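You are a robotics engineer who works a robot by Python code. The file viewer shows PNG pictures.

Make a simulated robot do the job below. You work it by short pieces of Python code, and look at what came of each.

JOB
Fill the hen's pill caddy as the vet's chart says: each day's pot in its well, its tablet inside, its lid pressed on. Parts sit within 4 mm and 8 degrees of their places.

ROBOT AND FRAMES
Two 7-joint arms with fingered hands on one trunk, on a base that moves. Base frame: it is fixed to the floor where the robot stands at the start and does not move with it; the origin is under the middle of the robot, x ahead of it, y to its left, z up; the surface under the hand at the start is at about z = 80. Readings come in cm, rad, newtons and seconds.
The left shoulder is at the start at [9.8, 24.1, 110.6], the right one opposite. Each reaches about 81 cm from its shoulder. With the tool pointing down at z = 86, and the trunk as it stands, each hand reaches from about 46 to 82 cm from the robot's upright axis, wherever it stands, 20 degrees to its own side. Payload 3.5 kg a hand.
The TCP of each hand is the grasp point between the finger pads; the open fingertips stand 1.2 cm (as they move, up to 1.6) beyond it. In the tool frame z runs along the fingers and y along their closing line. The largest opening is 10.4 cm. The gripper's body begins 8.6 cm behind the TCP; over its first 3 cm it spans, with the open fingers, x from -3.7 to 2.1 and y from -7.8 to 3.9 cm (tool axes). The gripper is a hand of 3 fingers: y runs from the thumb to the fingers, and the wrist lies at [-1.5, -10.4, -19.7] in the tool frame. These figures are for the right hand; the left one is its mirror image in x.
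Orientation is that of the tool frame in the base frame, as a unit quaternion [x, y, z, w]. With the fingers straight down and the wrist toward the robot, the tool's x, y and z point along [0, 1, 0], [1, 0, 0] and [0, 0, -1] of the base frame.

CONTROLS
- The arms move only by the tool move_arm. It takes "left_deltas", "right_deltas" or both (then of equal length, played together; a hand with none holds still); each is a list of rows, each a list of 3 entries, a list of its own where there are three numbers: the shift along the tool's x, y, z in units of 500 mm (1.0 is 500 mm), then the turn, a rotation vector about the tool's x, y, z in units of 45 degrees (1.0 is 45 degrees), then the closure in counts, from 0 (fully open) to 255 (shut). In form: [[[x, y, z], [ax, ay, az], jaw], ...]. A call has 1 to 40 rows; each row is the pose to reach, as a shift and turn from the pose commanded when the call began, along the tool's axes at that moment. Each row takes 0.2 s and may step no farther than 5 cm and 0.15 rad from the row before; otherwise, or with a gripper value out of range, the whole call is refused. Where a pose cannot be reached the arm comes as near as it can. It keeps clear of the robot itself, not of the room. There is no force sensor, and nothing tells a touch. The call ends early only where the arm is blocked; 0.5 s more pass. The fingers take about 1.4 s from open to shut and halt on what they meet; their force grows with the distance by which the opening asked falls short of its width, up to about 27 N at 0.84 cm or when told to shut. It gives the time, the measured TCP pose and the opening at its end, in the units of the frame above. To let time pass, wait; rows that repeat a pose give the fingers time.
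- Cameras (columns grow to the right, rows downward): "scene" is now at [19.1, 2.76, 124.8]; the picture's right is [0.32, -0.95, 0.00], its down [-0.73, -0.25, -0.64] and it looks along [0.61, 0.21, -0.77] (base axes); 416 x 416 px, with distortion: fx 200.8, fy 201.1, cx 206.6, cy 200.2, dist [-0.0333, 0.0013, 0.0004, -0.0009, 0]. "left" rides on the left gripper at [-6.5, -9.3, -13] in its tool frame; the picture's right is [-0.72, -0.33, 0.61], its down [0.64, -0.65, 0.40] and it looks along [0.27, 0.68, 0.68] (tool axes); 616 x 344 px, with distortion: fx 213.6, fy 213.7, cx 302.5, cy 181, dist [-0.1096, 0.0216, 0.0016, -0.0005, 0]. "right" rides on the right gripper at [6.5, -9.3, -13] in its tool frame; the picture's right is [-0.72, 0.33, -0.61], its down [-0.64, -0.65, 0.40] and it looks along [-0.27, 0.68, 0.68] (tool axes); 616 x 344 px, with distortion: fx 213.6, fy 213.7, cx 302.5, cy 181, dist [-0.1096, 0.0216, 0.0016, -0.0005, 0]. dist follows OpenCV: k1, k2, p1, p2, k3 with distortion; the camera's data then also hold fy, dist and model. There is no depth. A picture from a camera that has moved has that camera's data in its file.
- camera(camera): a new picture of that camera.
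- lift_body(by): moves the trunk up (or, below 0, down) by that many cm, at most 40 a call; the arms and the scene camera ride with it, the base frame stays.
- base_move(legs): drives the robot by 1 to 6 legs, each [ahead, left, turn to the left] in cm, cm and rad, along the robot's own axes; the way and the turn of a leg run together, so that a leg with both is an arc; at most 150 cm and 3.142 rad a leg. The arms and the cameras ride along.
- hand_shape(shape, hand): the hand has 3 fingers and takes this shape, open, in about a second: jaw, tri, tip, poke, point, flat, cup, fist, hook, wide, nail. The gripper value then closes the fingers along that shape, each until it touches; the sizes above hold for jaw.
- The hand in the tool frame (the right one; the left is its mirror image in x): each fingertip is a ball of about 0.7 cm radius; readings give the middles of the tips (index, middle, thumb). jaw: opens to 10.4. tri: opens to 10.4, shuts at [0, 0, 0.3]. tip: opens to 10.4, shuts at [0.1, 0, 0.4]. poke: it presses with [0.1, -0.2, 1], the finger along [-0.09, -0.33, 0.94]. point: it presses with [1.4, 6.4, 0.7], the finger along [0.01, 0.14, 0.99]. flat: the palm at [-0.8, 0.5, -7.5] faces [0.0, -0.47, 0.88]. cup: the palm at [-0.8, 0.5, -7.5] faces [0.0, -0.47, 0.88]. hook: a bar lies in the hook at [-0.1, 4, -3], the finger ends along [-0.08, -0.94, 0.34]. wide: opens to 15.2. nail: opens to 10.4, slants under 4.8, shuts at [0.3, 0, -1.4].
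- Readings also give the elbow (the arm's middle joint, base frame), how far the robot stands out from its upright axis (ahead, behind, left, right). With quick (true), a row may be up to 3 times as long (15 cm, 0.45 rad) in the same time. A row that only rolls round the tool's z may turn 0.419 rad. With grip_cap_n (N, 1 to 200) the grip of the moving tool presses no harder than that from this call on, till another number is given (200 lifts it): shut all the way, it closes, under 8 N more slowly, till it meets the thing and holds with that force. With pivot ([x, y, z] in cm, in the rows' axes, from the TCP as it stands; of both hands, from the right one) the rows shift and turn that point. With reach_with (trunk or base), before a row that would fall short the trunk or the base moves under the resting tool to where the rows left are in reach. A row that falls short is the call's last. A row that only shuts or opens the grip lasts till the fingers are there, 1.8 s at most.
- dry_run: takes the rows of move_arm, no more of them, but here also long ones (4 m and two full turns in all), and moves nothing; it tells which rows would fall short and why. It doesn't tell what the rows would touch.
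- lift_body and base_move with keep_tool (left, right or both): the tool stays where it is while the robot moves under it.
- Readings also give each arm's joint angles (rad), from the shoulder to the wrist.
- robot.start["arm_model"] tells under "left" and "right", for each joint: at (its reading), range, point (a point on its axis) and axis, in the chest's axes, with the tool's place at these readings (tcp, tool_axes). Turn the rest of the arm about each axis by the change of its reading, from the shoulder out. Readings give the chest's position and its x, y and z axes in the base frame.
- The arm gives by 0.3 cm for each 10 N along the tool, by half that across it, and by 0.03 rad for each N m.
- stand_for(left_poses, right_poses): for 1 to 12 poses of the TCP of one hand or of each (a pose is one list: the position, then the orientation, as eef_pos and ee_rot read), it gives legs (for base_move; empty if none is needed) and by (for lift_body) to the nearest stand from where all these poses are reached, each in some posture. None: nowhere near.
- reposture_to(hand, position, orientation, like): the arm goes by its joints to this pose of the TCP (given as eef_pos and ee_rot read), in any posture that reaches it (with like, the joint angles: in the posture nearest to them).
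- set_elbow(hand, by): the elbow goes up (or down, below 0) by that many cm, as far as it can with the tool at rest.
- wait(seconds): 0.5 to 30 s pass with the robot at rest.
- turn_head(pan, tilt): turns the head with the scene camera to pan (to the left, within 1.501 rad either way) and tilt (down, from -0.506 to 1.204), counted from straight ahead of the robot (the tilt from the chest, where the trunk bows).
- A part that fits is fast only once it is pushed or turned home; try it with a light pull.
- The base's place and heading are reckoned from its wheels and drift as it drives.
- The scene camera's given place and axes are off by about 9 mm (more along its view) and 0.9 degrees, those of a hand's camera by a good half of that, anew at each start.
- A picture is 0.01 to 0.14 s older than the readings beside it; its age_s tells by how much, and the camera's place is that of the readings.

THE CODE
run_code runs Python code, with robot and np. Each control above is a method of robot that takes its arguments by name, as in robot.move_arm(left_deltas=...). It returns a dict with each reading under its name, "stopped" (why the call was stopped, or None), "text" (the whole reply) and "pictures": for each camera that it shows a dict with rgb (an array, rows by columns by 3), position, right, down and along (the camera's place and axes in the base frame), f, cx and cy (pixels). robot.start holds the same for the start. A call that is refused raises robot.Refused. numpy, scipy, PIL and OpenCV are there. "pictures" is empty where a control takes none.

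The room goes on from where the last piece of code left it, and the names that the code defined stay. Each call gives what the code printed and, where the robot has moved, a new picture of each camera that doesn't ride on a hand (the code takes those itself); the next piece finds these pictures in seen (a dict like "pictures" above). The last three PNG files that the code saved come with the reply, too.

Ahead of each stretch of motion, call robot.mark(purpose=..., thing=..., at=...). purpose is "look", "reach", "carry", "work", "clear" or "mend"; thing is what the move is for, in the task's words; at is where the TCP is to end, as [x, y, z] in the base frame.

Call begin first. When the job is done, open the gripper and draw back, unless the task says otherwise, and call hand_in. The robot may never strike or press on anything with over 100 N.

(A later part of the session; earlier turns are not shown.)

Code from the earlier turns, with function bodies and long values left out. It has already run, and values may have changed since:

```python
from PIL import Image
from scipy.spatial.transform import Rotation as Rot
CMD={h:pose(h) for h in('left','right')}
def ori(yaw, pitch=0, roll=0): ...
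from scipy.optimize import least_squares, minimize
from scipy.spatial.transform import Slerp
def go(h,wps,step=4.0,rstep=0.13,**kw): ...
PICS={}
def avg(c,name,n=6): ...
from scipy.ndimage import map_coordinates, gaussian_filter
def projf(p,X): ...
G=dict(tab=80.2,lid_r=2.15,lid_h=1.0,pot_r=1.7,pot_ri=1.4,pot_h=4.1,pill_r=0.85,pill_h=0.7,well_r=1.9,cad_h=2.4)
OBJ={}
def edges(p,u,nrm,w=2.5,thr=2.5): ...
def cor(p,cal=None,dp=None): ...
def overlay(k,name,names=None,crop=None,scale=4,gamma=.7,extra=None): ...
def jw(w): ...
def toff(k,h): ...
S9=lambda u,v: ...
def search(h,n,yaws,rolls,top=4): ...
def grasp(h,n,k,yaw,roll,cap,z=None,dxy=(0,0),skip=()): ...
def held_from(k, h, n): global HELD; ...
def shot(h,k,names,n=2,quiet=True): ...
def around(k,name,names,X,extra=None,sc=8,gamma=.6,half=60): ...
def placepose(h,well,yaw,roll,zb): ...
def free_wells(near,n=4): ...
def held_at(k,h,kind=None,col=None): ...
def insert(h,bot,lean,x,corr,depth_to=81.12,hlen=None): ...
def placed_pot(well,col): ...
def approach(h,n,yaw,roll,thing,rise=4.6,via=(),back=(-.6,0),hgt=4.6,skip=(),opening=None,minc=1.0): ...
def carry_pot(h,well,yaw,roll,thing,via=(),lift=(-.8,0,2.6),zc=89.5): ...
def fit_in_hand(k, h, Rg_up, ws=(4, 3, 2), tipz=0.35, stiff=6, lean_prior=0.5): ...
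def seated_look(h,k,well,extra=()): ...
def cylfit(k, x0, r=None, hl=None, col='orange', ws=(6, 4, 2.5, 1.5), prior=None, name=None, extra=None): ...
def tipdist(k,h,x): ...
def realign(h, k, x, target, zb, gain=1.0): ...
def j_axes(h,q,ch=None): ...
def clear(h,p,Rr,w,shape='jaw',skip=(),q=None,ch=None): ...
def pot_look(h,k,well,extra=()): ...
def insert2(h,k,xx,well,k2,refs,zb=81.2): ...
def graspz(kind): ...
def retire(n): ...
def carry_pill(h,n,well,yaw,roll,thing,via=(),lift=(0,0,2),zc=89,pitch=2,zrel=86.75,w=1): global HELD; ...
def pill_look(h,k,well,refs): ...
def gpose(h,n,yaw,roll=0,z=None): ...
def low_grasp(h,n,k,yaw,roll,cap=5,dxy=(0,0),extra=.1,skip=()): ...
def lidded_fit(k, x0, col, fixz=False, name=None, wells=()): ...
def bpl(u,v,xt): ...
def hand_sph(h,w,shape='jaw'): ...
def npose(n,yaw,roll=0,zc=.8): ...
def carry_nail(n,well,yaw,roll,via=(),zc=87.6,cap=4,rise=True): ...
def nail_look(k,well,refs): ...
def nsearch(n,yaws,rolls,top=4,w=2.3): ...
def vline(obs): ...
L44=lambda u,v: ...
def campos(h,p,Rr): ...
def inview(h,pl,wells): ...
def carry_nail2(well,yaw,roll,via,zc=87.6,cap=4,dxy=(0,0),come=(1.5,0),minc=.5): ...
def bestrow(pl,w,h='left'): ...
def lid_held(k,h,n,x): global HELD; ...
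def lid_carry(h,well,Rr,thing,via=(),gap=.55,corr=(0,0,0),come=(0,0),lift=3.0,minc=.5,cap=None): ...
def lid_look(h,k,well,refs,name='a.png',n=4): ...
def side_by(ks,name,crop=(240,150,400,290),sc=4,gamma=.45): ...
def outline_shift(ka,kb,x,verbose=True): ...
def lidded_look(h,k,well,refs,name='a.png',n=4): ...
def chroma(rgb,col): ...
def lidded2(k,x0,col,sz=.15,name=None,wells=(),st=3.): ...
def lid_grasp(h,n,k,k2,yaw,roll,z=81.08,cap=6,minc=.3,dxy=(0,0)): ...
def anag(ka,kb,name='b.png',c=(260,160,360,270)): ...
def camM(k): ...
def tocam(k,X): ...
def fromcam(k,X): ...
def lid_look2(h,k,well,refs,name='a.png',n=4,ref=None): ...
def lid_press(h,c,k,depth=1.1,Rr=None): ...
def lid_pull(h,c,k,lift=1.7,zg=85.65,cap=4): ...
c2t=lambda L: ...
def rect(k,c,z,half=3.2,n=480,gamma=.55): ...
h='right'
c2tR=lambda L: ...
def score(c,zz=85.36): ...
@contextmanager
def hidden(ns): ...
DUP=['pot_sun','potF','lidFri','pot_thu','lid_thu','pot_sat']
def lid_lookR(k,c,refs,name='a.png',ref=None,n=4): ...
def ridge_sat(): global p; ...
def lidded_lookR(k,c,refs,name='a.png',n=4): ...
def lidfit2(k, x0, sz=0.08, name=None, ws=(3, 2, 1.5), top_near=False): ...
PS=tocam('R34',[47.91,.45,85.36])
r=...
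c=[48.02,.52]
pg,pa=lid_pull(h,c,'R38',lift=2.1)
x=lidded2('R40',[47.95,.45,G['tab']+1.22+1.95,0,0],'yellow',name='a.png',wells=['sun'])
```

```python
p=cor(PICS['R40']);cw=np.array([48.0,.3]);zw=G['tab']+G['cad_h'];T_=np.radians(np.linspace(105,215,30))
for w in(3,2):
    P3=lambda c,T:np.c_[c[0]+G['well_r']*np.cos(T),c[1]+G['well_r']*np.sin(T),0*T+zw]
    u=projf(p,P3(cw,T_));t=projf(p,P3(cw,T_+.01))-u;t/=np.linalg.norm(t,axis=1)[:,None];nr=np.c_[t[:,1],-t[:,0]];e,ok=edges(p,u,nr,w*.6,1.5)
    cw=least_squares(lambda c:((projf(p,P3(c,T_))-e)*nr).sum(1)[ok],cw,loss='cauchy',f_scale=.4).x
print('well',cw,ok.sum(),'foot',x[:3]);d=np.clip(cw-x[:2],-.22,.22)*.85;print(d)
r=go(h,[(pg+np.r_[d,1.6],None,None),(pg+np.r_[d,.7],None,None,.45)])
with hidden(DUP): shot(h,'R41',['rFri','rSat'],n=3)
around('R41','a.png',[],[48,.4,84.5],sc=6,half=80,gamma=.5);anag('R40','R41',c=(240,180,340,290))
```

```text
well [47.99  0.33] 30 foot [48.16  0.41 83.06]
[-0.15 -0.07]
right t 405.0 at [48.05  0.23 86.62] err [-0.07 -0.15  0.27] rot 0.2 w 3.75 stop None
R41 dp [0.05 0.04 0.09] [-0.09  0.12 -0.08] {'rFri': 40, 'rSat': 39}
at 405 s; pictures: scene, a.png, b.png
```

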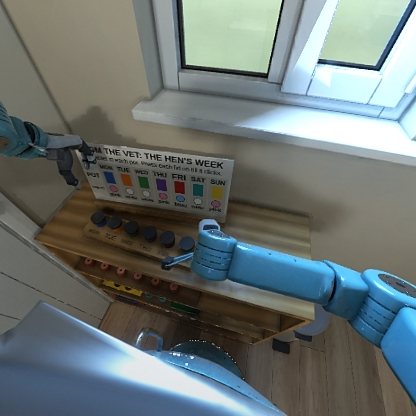

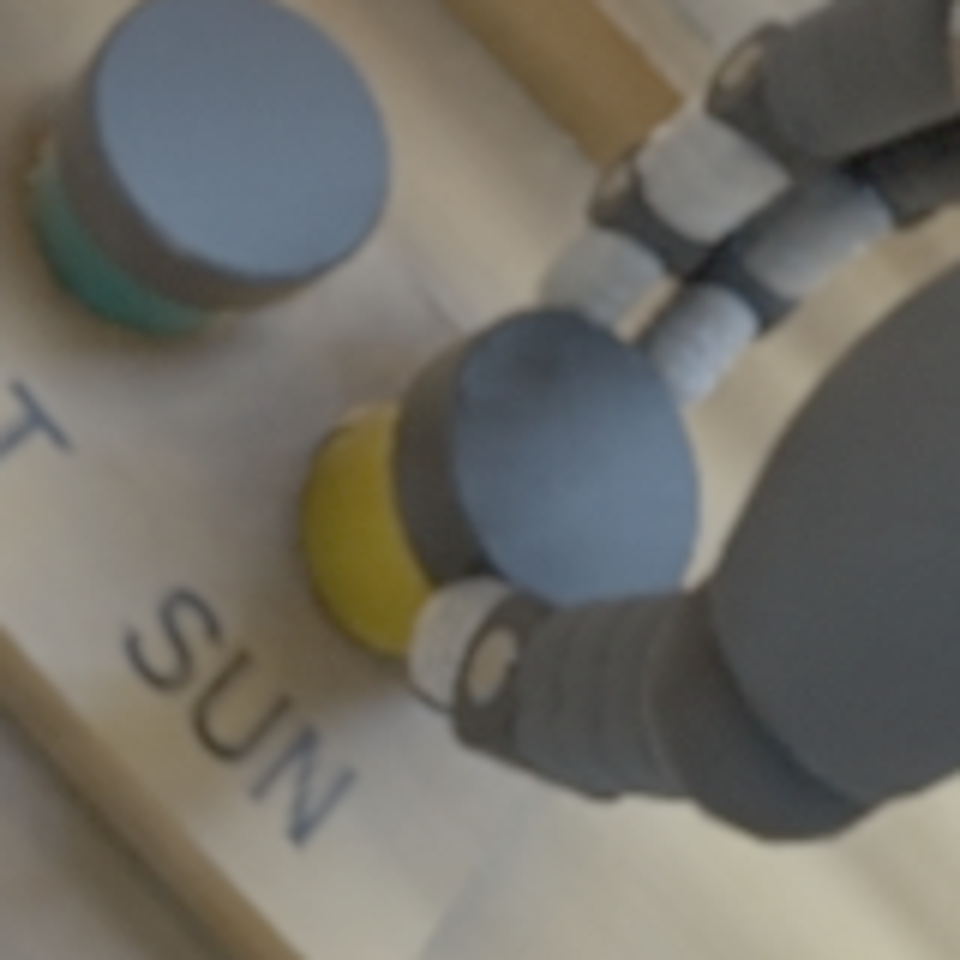

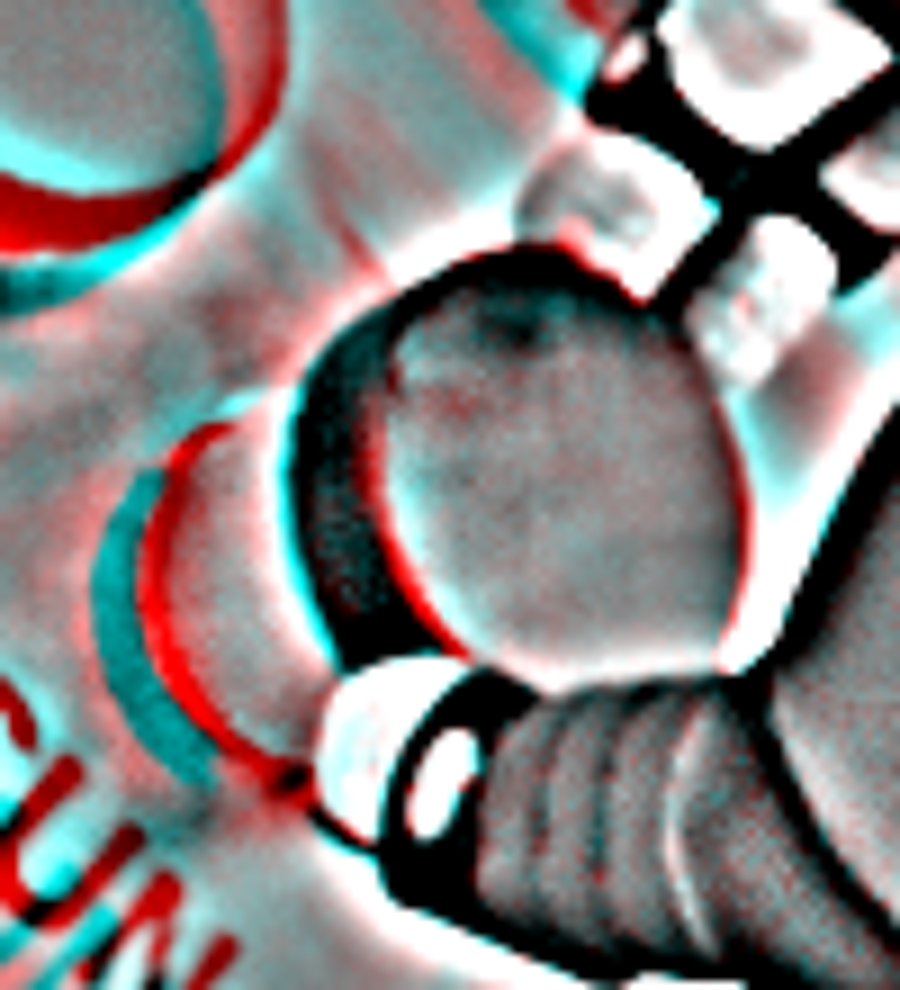

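```python
x41=lidded2('R41',[48.0,.15,82.2,0,0],'yellow',name='a.png',wells=[],sz=.3)
xl=lidfit2('R41',[48.0,.2,85.5,0,0],sz=.5);xl0=lidfit2('R40',[48.1,.35,86.45,0,0],sz=.5)
print('rigid pred',fromcam('R41',tocam('R40',x[:3])),'well',fromcam('R40',tocam('R40',np.r_[cw,zw])))
Image.fromarray(np.hstack([rect(k,[47.7,.6],zw) for k in['R40','R41','R37']])).save('b.png')
```

```text
pot bottom [48.36  0.22 81.72] tilt [-2.96 -0.99] top [48.12  0.14 86.28] n 38 36 med 0.19
R41 centre [48.02  0.18 85.25] tilt [0.62 0.28] n 59 med 0.09
R40 centre [48.29  0.29 86.25] tilt [-1.89  0.28] n 53 med 0.03
rigid pred [47.99  0.29 81.85] well [47.99  0.33 82.48]
at 405 s; pictures: a.png, b.png
```

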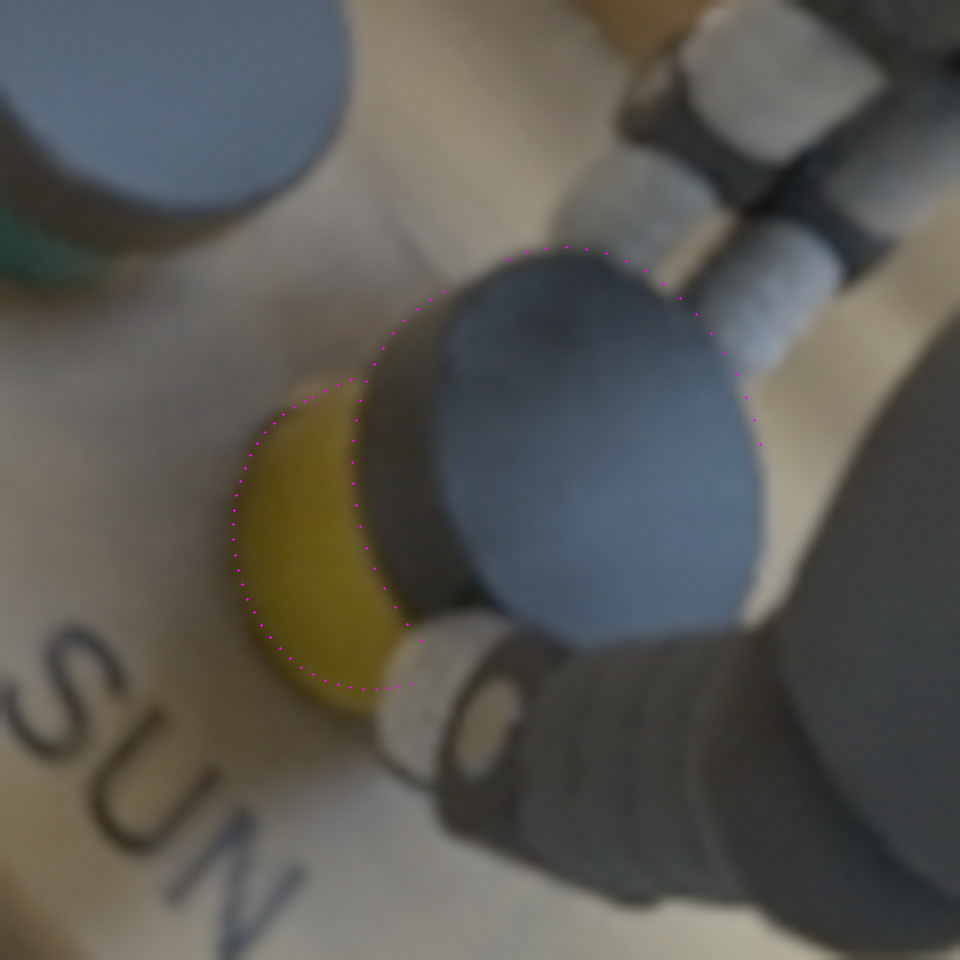

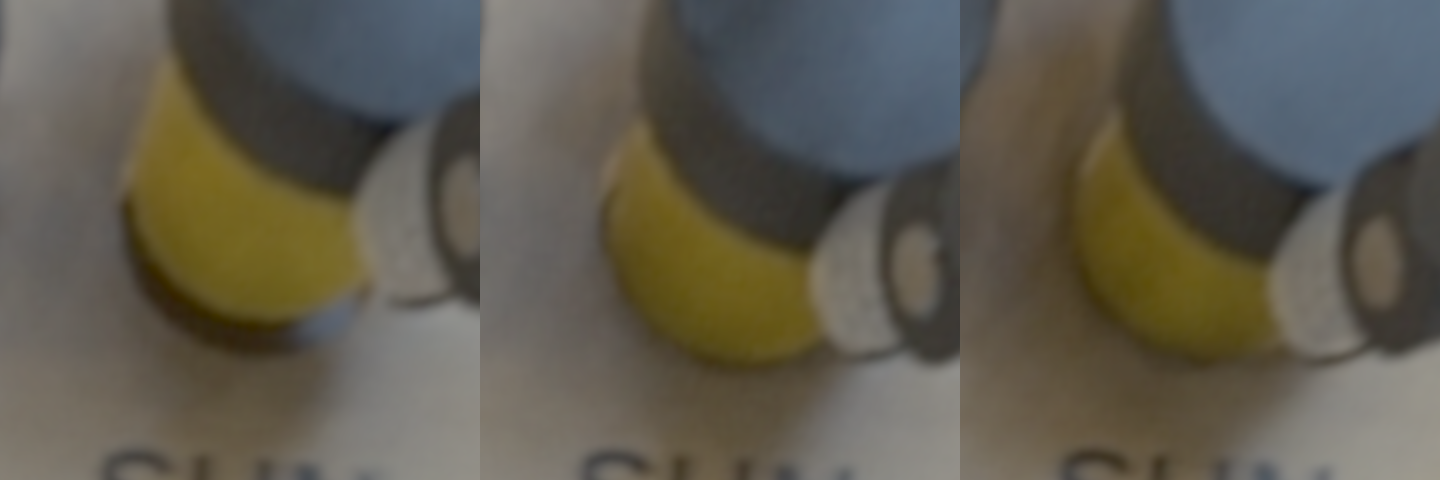

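```python
p0=CMD[h][0]
r=go(h,[(p0+[.05,.12,-.15],None,None),(p0+[.05,.12,-.6],None,None,.3)])
with hidden(DUP): shot(h,'R42',['rFri','rSat'],n=3)
xl=lidfit2('R42',[48.0,.3,84.5,0,0],sz=.5)
around('R42','a.png',[],[48,.4,84.5],sc=6,half=80,gamma=.5);anag('R41','R42',c=(240,180,340,290))
```

```text
right t 406.1 at [48.33  0.47 86.17] err [ 0.16 -0.03  0.42] rot 0.2 w 3.83 stop None
R42 dp [-0.08 -0.06  0.07] [ 0.05 -0.1   0.05] {'rFri': 39, 'rSat': 39}
R42 centre [47.9   0.23 84.95] tilt [-19.76  15.43] n 34 med 0.56
at 406 s; pictures: scene, a.png, b.png
```

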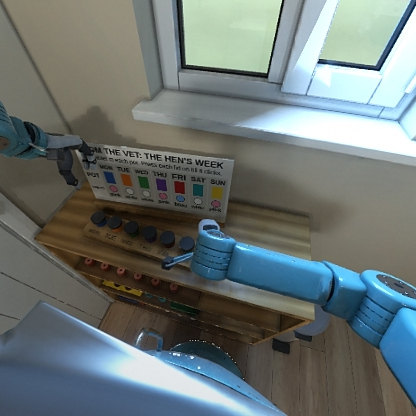

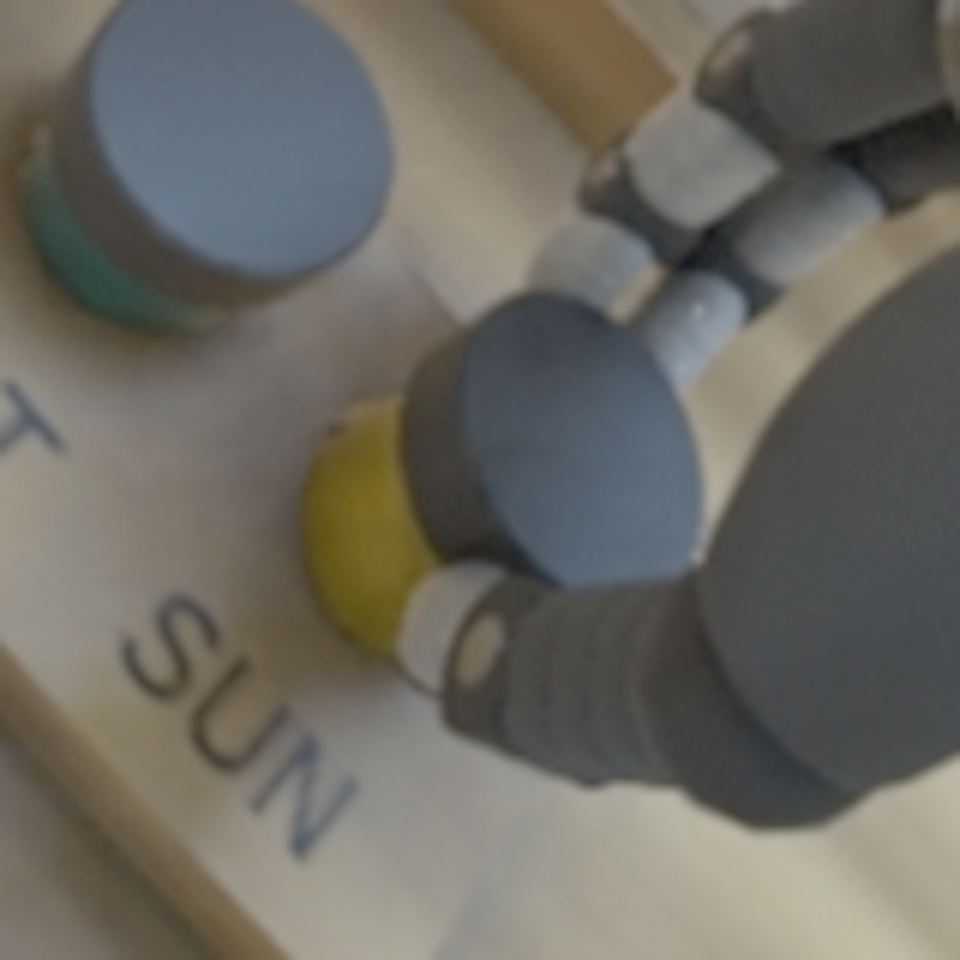

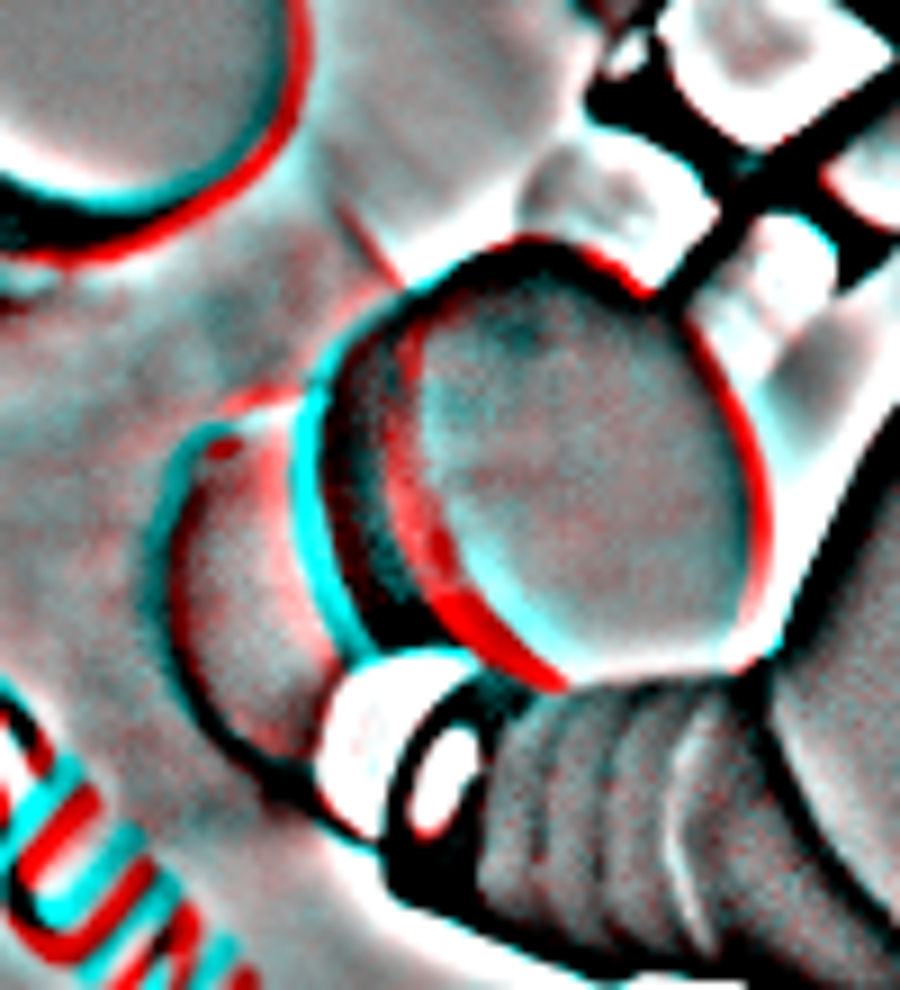

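```python
best=[]
for t0 in[(4,0),(8,0),(8,-3),(8,3),(12,0)]:
    for b0 in[(47.7,.25,82.2),(47.9,.3,82.0)]:
        xx=lidded2('R42',[*b0,*np.radians(t0)],'yellow',sz=.4,st=10)
xx=lidded2('R42',[47.7,.25,82.2,np.radians(8),0],'yellow',sz=.4,st=10,name='a.png')
for t0 in [(3,0),(6,0)]: lidded2('R41',[47.8,.25,82.3,*np.radians(t0)],'yellow',sz=.4,st=10)
Image.fromarray(np.hstack([rect(k,[47.7,.6],zw) for k in['R41','R42','R37']])).save('b.png')
p=avg('scene','S24',4);p['name']='S24';overlay('S24','c.png',[],crop=(150,205,250,295),scale=9)
```

```text
pot bottom [48.56  0.1  81.27] tilt [1.55 0.58] top [48.68  0.15 85.84] n 34 33 med 0.27
pot bottom [48.6   0.1  81.23] tilt [1.25 0.4 ] top [48.7   0.14 85.8 ] n 34 34 med 0.26
pot bottom [48.59  0.1  81.25] tilt [1.34 0.45] top [48.69  0.14 85.82] n 34 34 med 0.26
pot bottom [48.6   0.11 81.24] tilt [1.23 0.35] top [48.7   0.14 85.81] n 33 34 med 0.26
pot bottom [48.58  0.11 81.27] tilt [1.23 0.37] top [48.68  0.14 85.84] n 31 34 med 0.27
pot bottom [48.59  0.11 81.26] tilt [1.21 0.35] top [48.69  0.14 85.82] n 31 34 med 0.27
pot bottom [48.55  0.1  81.28] tilt [1.48 0.57] top [48.67  0.15 85.84] n 33 33 med 0.28
pot bottom [48.6   0.11 81.25] tilt [1.2  0.37] top [48.69  0.14 85.82] n 33 34 med 0.24
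pot bottom [48.59  0.11 81.25] tilt [1.27 0.41] top [48.69  0.14 85.81] n 34 34 med 0.25
pot bottom [48.61  0.11 81.23] tilt [1.21 0.3 ] top [48.71  0.13 85.8 ] n 34 34 med 0.24
pot bottom [48.59  0.1  81.25] tilt [1.34 0.45] top [48.69  0.14 85.82] n 34 34 med 0.26
pot bottom [48.37  0.21 81.7 ] tilt [-3.09 -1.06] top [48.13  0.12 86.27] n 38 36 med 0.16
pot bottom [48.37  0.21 81.71] tilt [-3.13 -1.07] top [48.12  0.12 86.27] n 38 36 med 0.17
noise 0.5887634557916681
at 406 s; pictures: a.png, b.png, c.png
```

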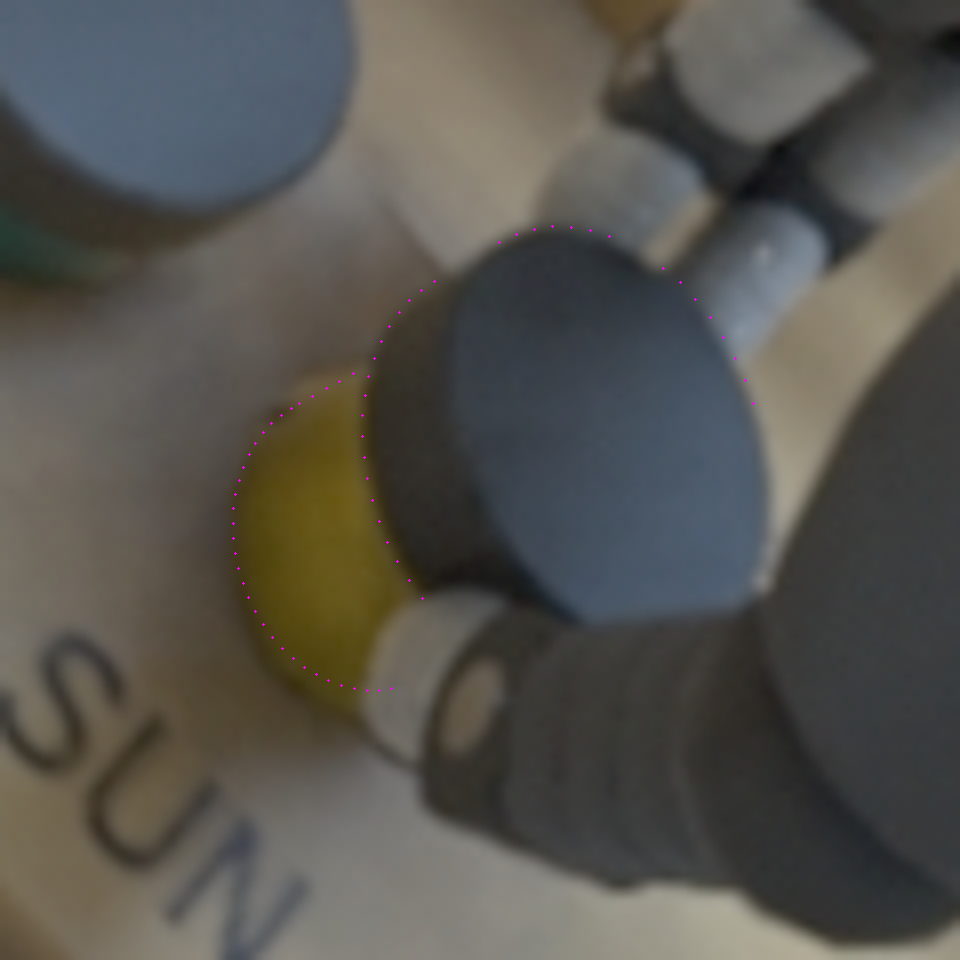

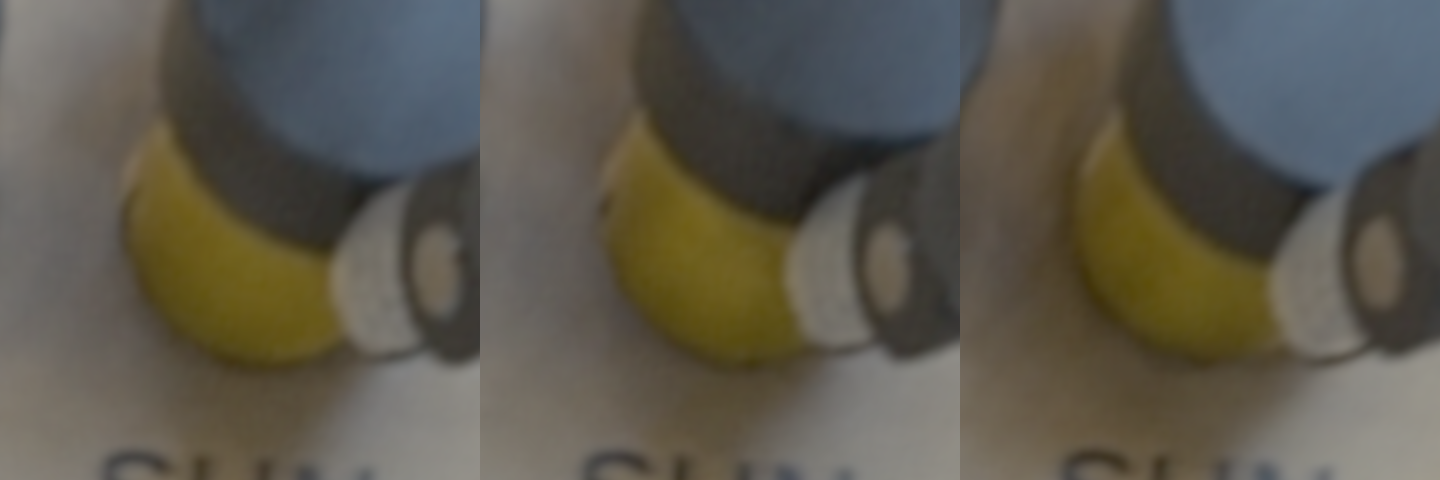

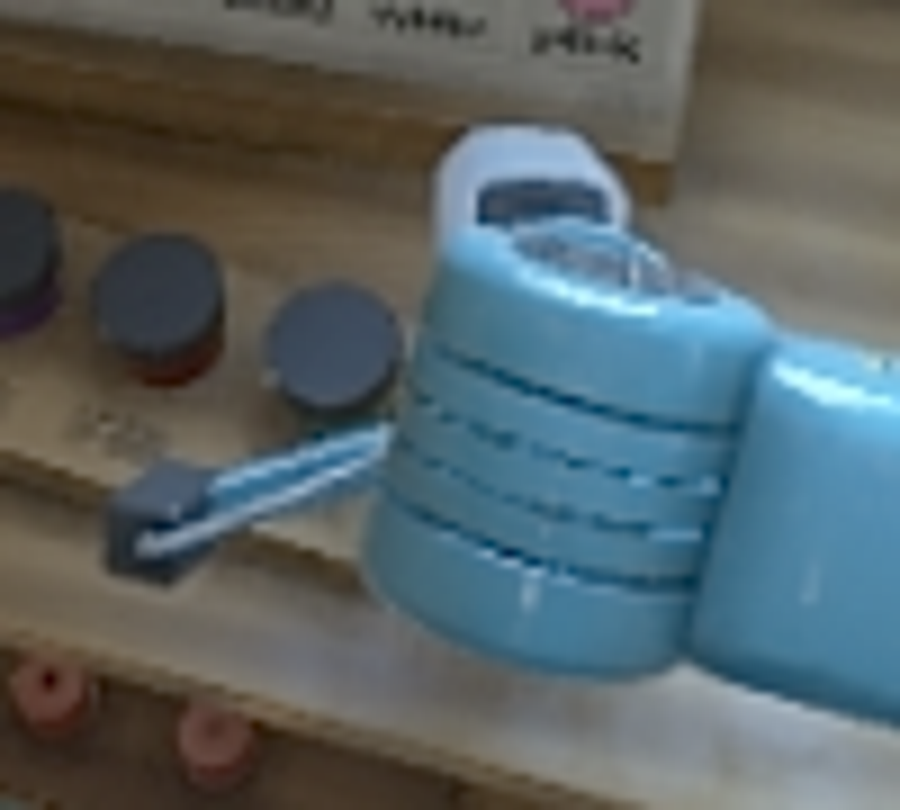

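```python
robot.mark(purpose='mend',thing='yellow pot (Sunday)',at=[48.2,.4,85.9])
p0=CMD[h][0];r=go(h,[(p0+[.15,0,1.45],None,None,.5)]);print(r['right_fingertips'])
with hidden(DUP): shot(h,'R43',['rFri','rSat'],n=4)
for t0 in[(4,0),(8,0),(11,0)]: xx=lidded2('R43',[47.9,.3,83.1,*np.radians(t0)],'yellow',sz=.4,st=10)
x43=lidded2('R43',xx,'yellow',sz=.4,st=10,name='a.png',wells=['sun']);anag('R42','R43',c=(240,180,340,290))
```

```text
right t 407.2 at [48.2   0.48 87.17] err [-0.12 -0.02 -0.03] rot 0.1 w 3.86 stop None
[[0.66, 2.41, 0.46], [-1.02, 2.43, 0.45], [0.12, -2.74, 0.22]]
R43 dp [0.05 0.08 0.02] [-0.11  0.09 -0.02] {'rFri': 40, 'rSat': 40}
pot bottom [47.76  0.3  82.82] tilt [ 4.39 -0.38] top [48.11  0.27 87.37] n 35 35 med 0.18
pot bottom [47.75  0.3  82.83] tilt [ 4.44 -0.22] top [48.1   0.28 87.38] n 35 34 med 0.19
pot bottom [47.33  0.52 83.09] tilt [20.2  -6.69] top [48.91  0.   87.35] n 19 35 med 0.23
pot bottom [47.35  0.51 83.05] tilt [20.34 -6.71] top [48.93 -0.01 87.31] n 20 35 med 0.23
at 407 s; pictures: scene, a.png, b.png
```

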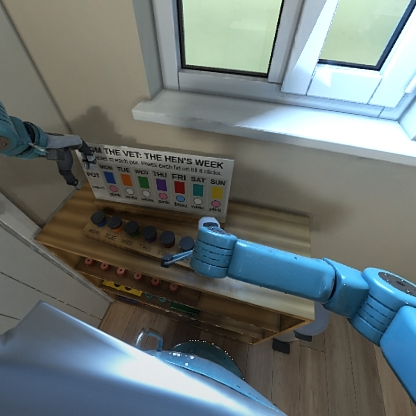

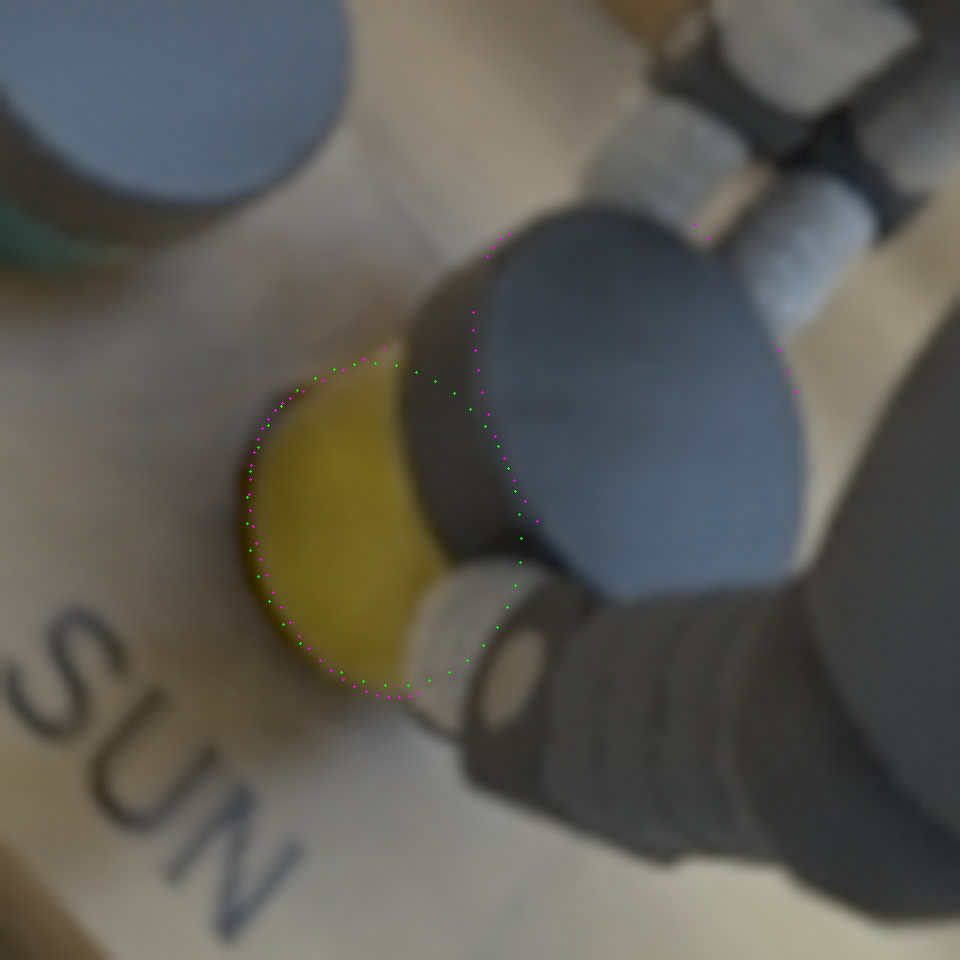

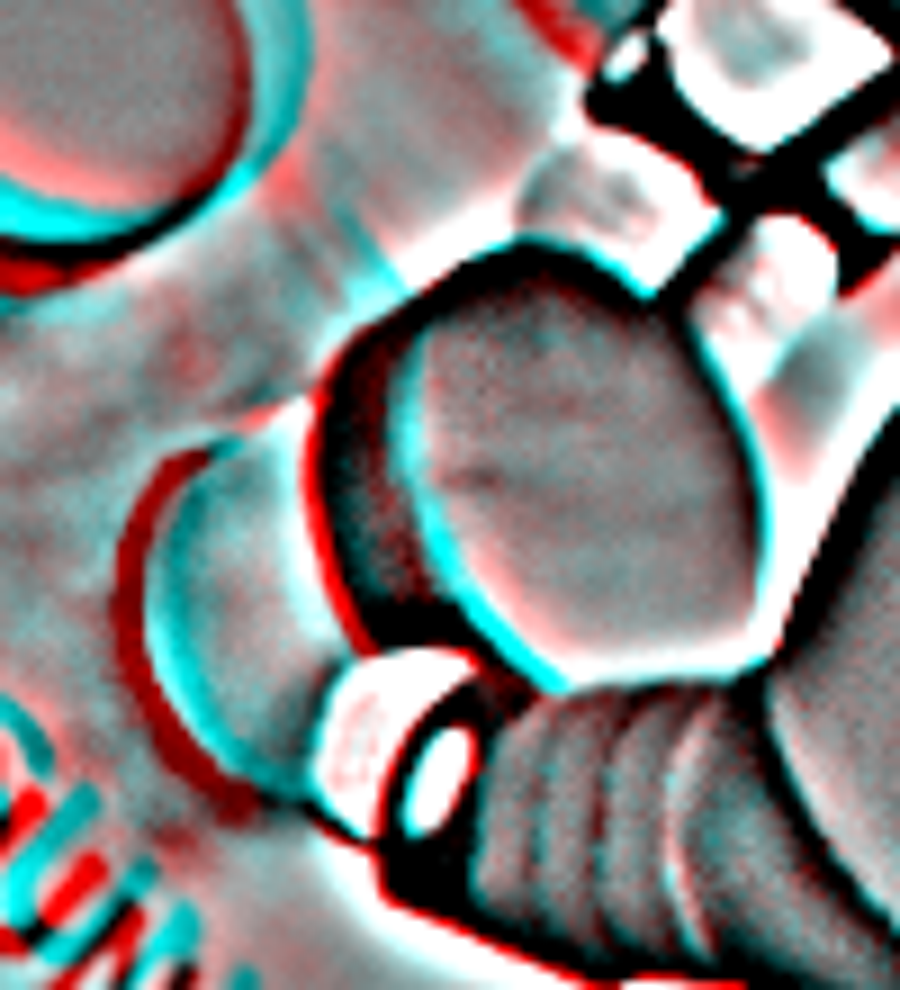

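```python
def wellfit(k,cw,a0=105,a1=215):
    p=cor(PICS[k]);cw=np.array(cw,float);T_=np.radians(np.linspace(a0,a1,30))
    if 'sm' not in p: PICS[k]['sm']=p['sm']=[gaussian_filter(p['rgb'][...,c].astype(float),0.5) for c in range(3)]
    P3=lambda c,T:np.c_[c[0]+G['well_r']*np.cos(T),c[1]+G['well_r']*np.sin(T),0*T+zw]
    for w in(1.5,1.2):
        u=projf(p,P3(cw,T_));t=projf(p,P3(cw,T_+.01))-u;t/=np.linalg.norm(t,axis=1)[:,None];nr=np.c_[t[:,1],-t[:,0]];e,ok=edges(p,u,nr,w,1.5)
        cw=least_squares(lambda c:((projf(p,P3(c,T_))-e)*nr).sum(1)[ok],cw,loss='cauchy',f_scale=.4).x
    print(k,'well',cw,ok.sum());return cw
x43=lidded2('R43',[47.76,.3,82.82,np.radians(4.4),0],'yellow',sz=.3,st=10,name='b.png')
cw=wellfit('R40',[48,.33]);wellfit('R43',cw)
pp,Rn=realign(h,'R43',x43,cw,82.9);print(pp-CMD[h][0])
r=go(h,[((pp+CMD[h][0])/2+[0,0,.1],Slerp([0,1],Rot.concatenate([CMD[h][1],Rn]))(.5),None),(pp,Rn,None)])
with hidden(DUP): shot(h,'R44',['rFri','rSat'],n=4)
x44=lidded2('R44',[*cw,82.9,0,0],'yellow',sz=.15,st=10,name='a.png');wellfit('R44',cw);print(fromcam('R44',tocam('R43',x43[:3])))
```

```text
pot bottom [47.77  0.3  82.8 ] tilt [ 4.39 -0.42] top [48.12  0.27 87.36] n 35 35 med 0.15
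R40 well [47.98  0.33] 30
R43 well [47.97  0.36] 21
[-0.13  0.06  0.12]
right t 408.0 at [48.08  0.55 87.41] err [-0.12 -0.01  0.09] rot 0.4 w 3.86 stop None
R44 dp [-0.01  0.01  0.07] [-0.03  0.   -0.06] {'rFri': 37, 'rSat': 39}
pot bottom [48.04  0.35 82.94] tilt [-0.16 -0.26] top [48.03  0.33 87.51] n 35 35 med 0.13
R44 well [47.96  0.35] 30
[47.98  0.39 83.  ]
at 408 s; pictures: scene, b.png, a.png
```

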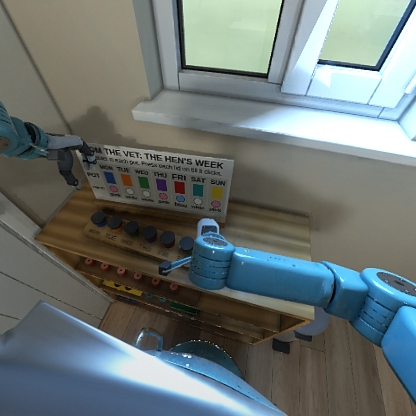

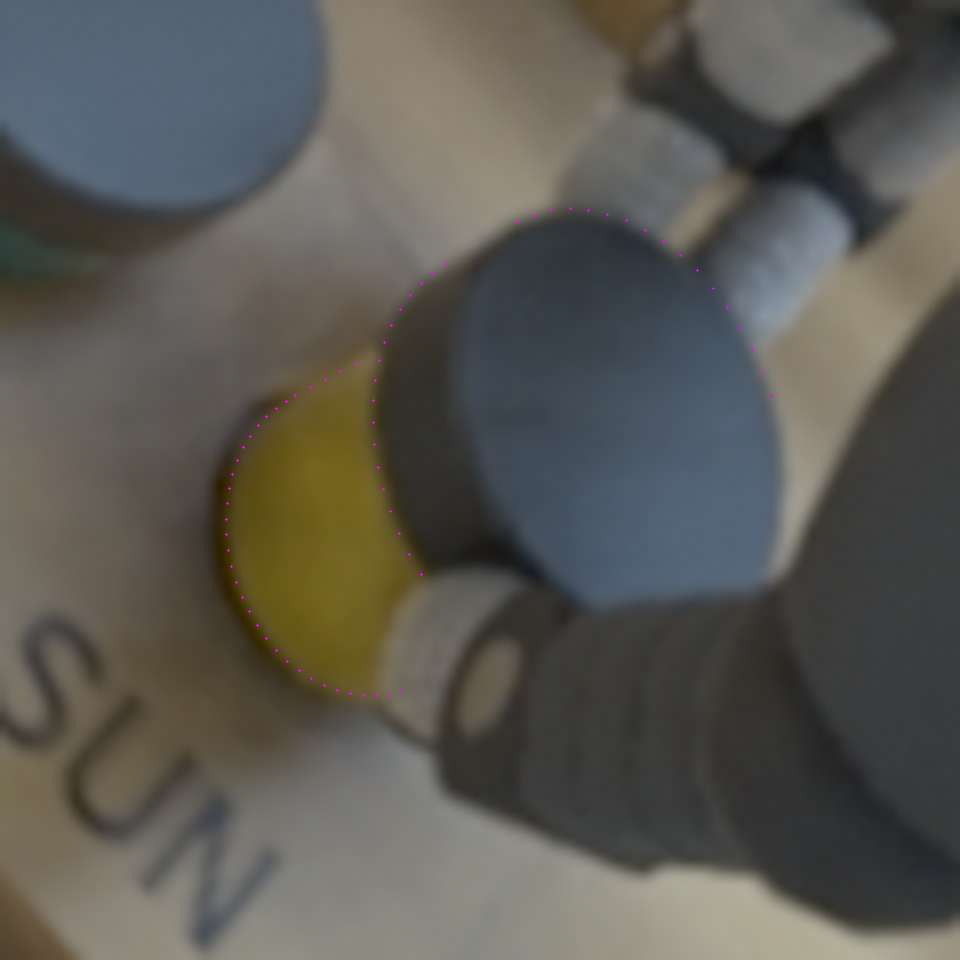

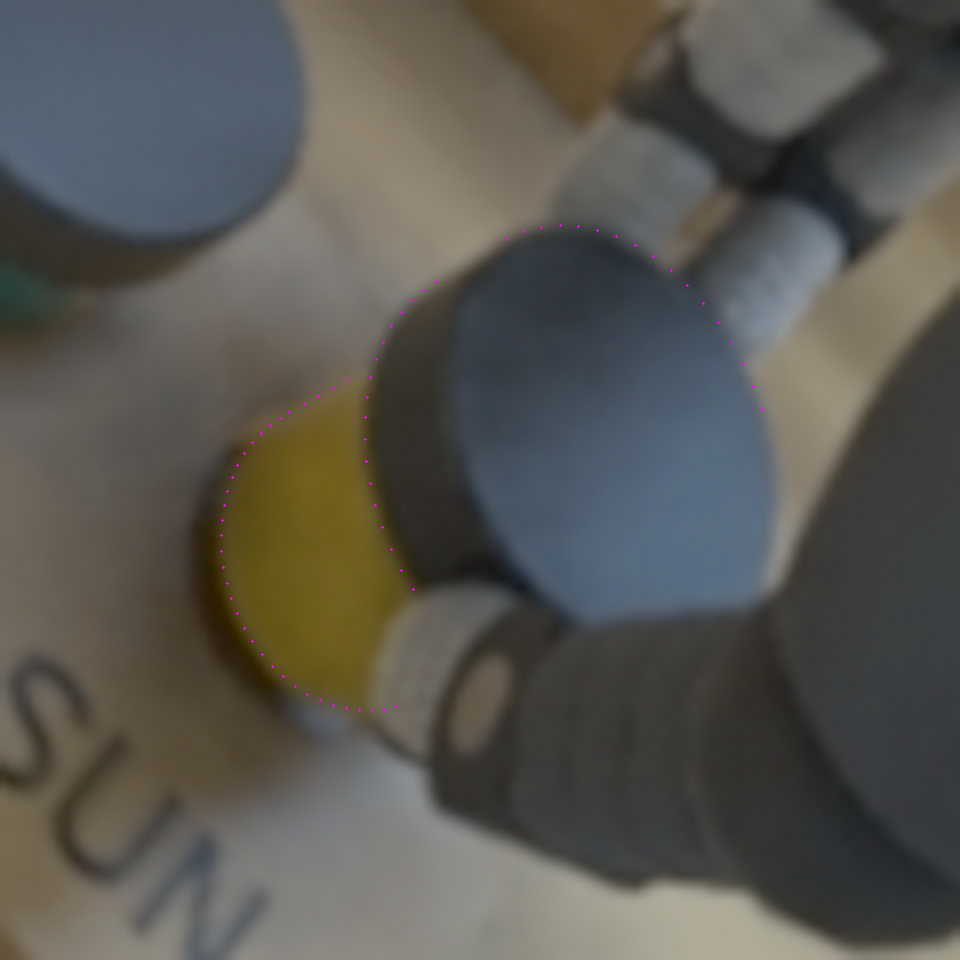

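```python
FC=tocam('R44',x44[:3])
r=go(h,[(CMD[h][0]+[.05,.04,-.3],None,None)])
with hidden(DUP): shot(h,'R45',['rFri','rSat'],n=4)
print('foot',fromcam('R45',FC),'was',fromcam('R44',FC),'R40',fromcam('R40',tocam('R40',x[:3])))
around('R45','a.png',[],[48,.4,84.5],sc=8,half=60,gamma=.5);anag('R44','R45',c=(240,180,340,290))
```

```text
right t 408.6 at [48.3   0.55 87.04] err [ 0.05 -0.05  0.02] rot 0.4 w 3.69 stop None
R45 dp [-0.04  0.02 -0.02] [-0.04 -0.07 -0.01] {'rFri': 40, 'rSat': 40}
foot [48.18  0.36 82.57] was [48.04  0.35 82.94] R40 [48.16  0.41 83.06]
at 409 s; pictures: scene, a.png, b.png
```

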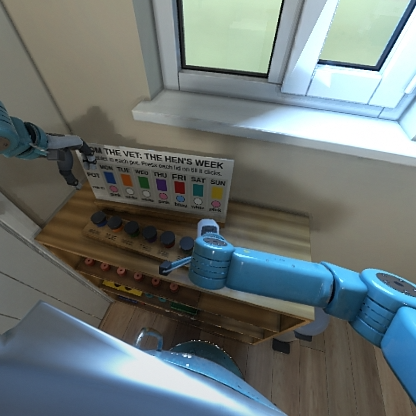

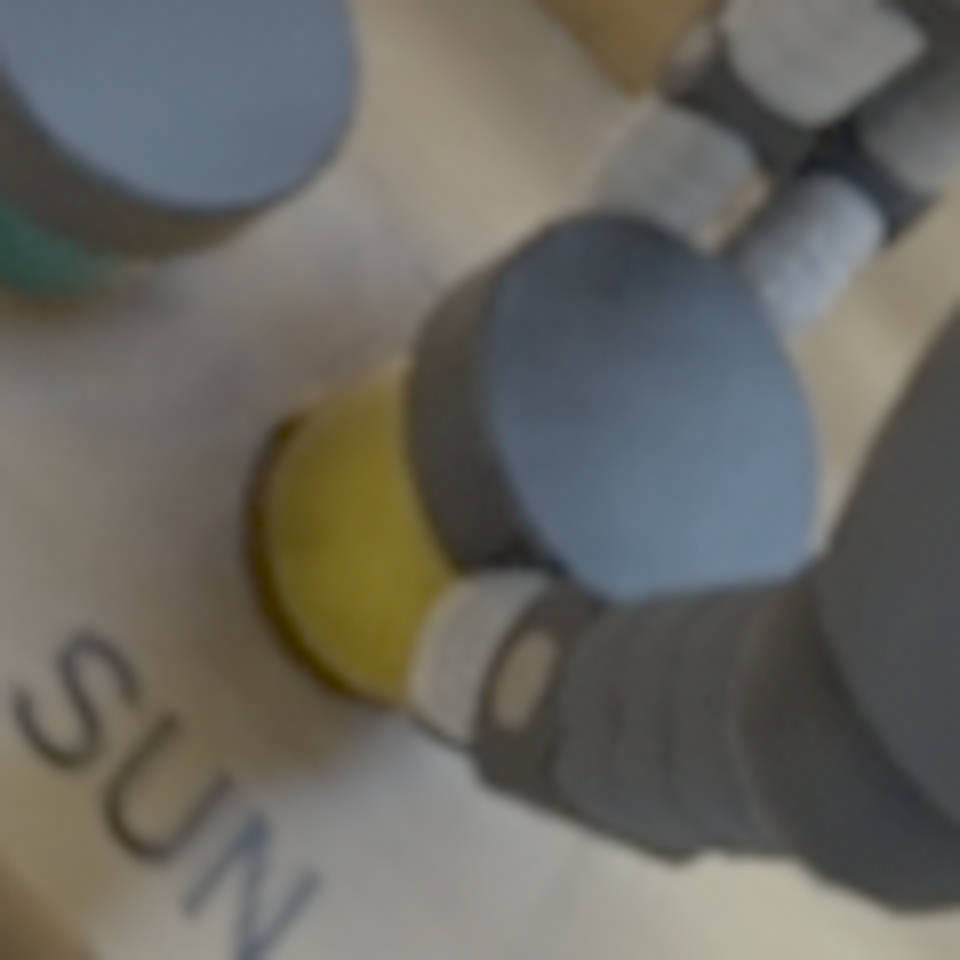

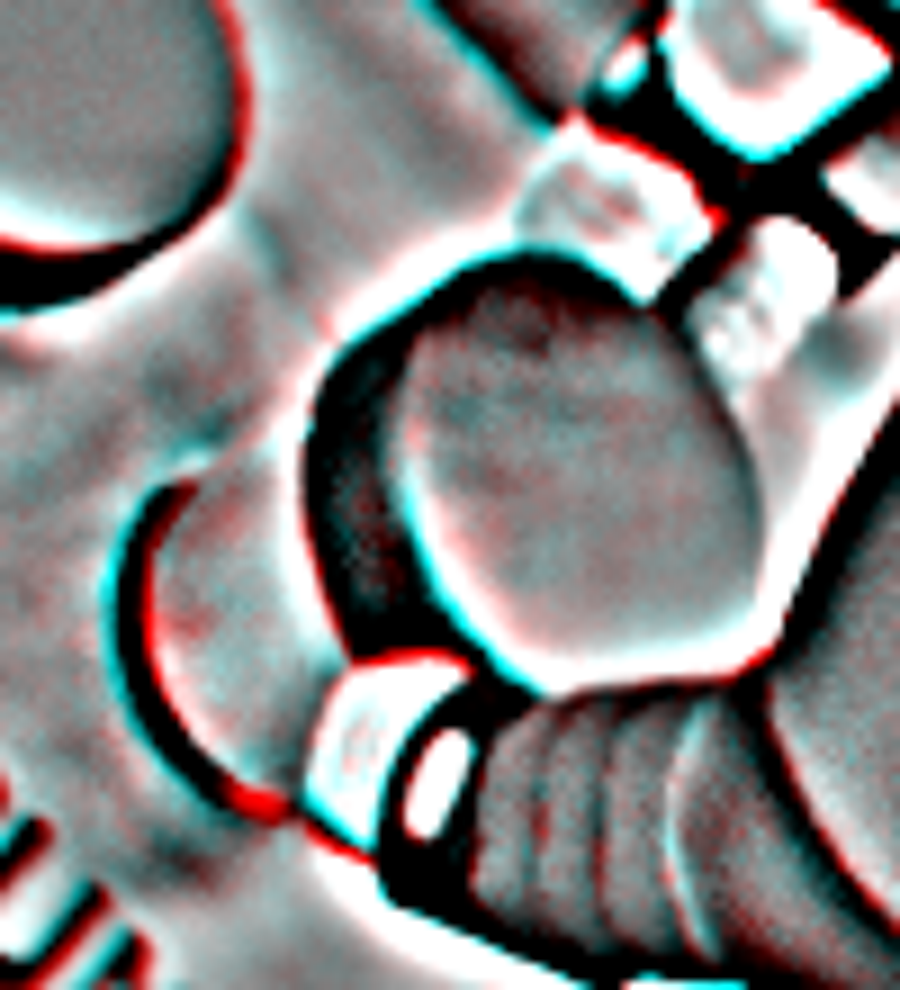

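```python
r=go(h,[(CMD[h][0]+[-.02,.02,-.6],None,None,.3)])
with hidden(DUP): shot(h,'R46',['rFri','rSat'],n=4)
print('foot',fromcam('R46',FC))
around('R46','a.png',[],[48,.4,84.5],sc=8,half=60,gamma=.5);anag('R45','R46',c=(240,180,340,290))
```

```text
right t 409.5 at [48.15  0.61 86.47] err [-0.08 -0.01  0.05] rot 0.4 w 3.55 stop None
R46 dp [-0.06  0.02  0.01] [-0.05 -0.11 -0.05] {'rFri': 40, 'rSat': 37}
foot [48.14  0.48 81.98]
at 410 s; pictures: scene, a.png, b.png
```

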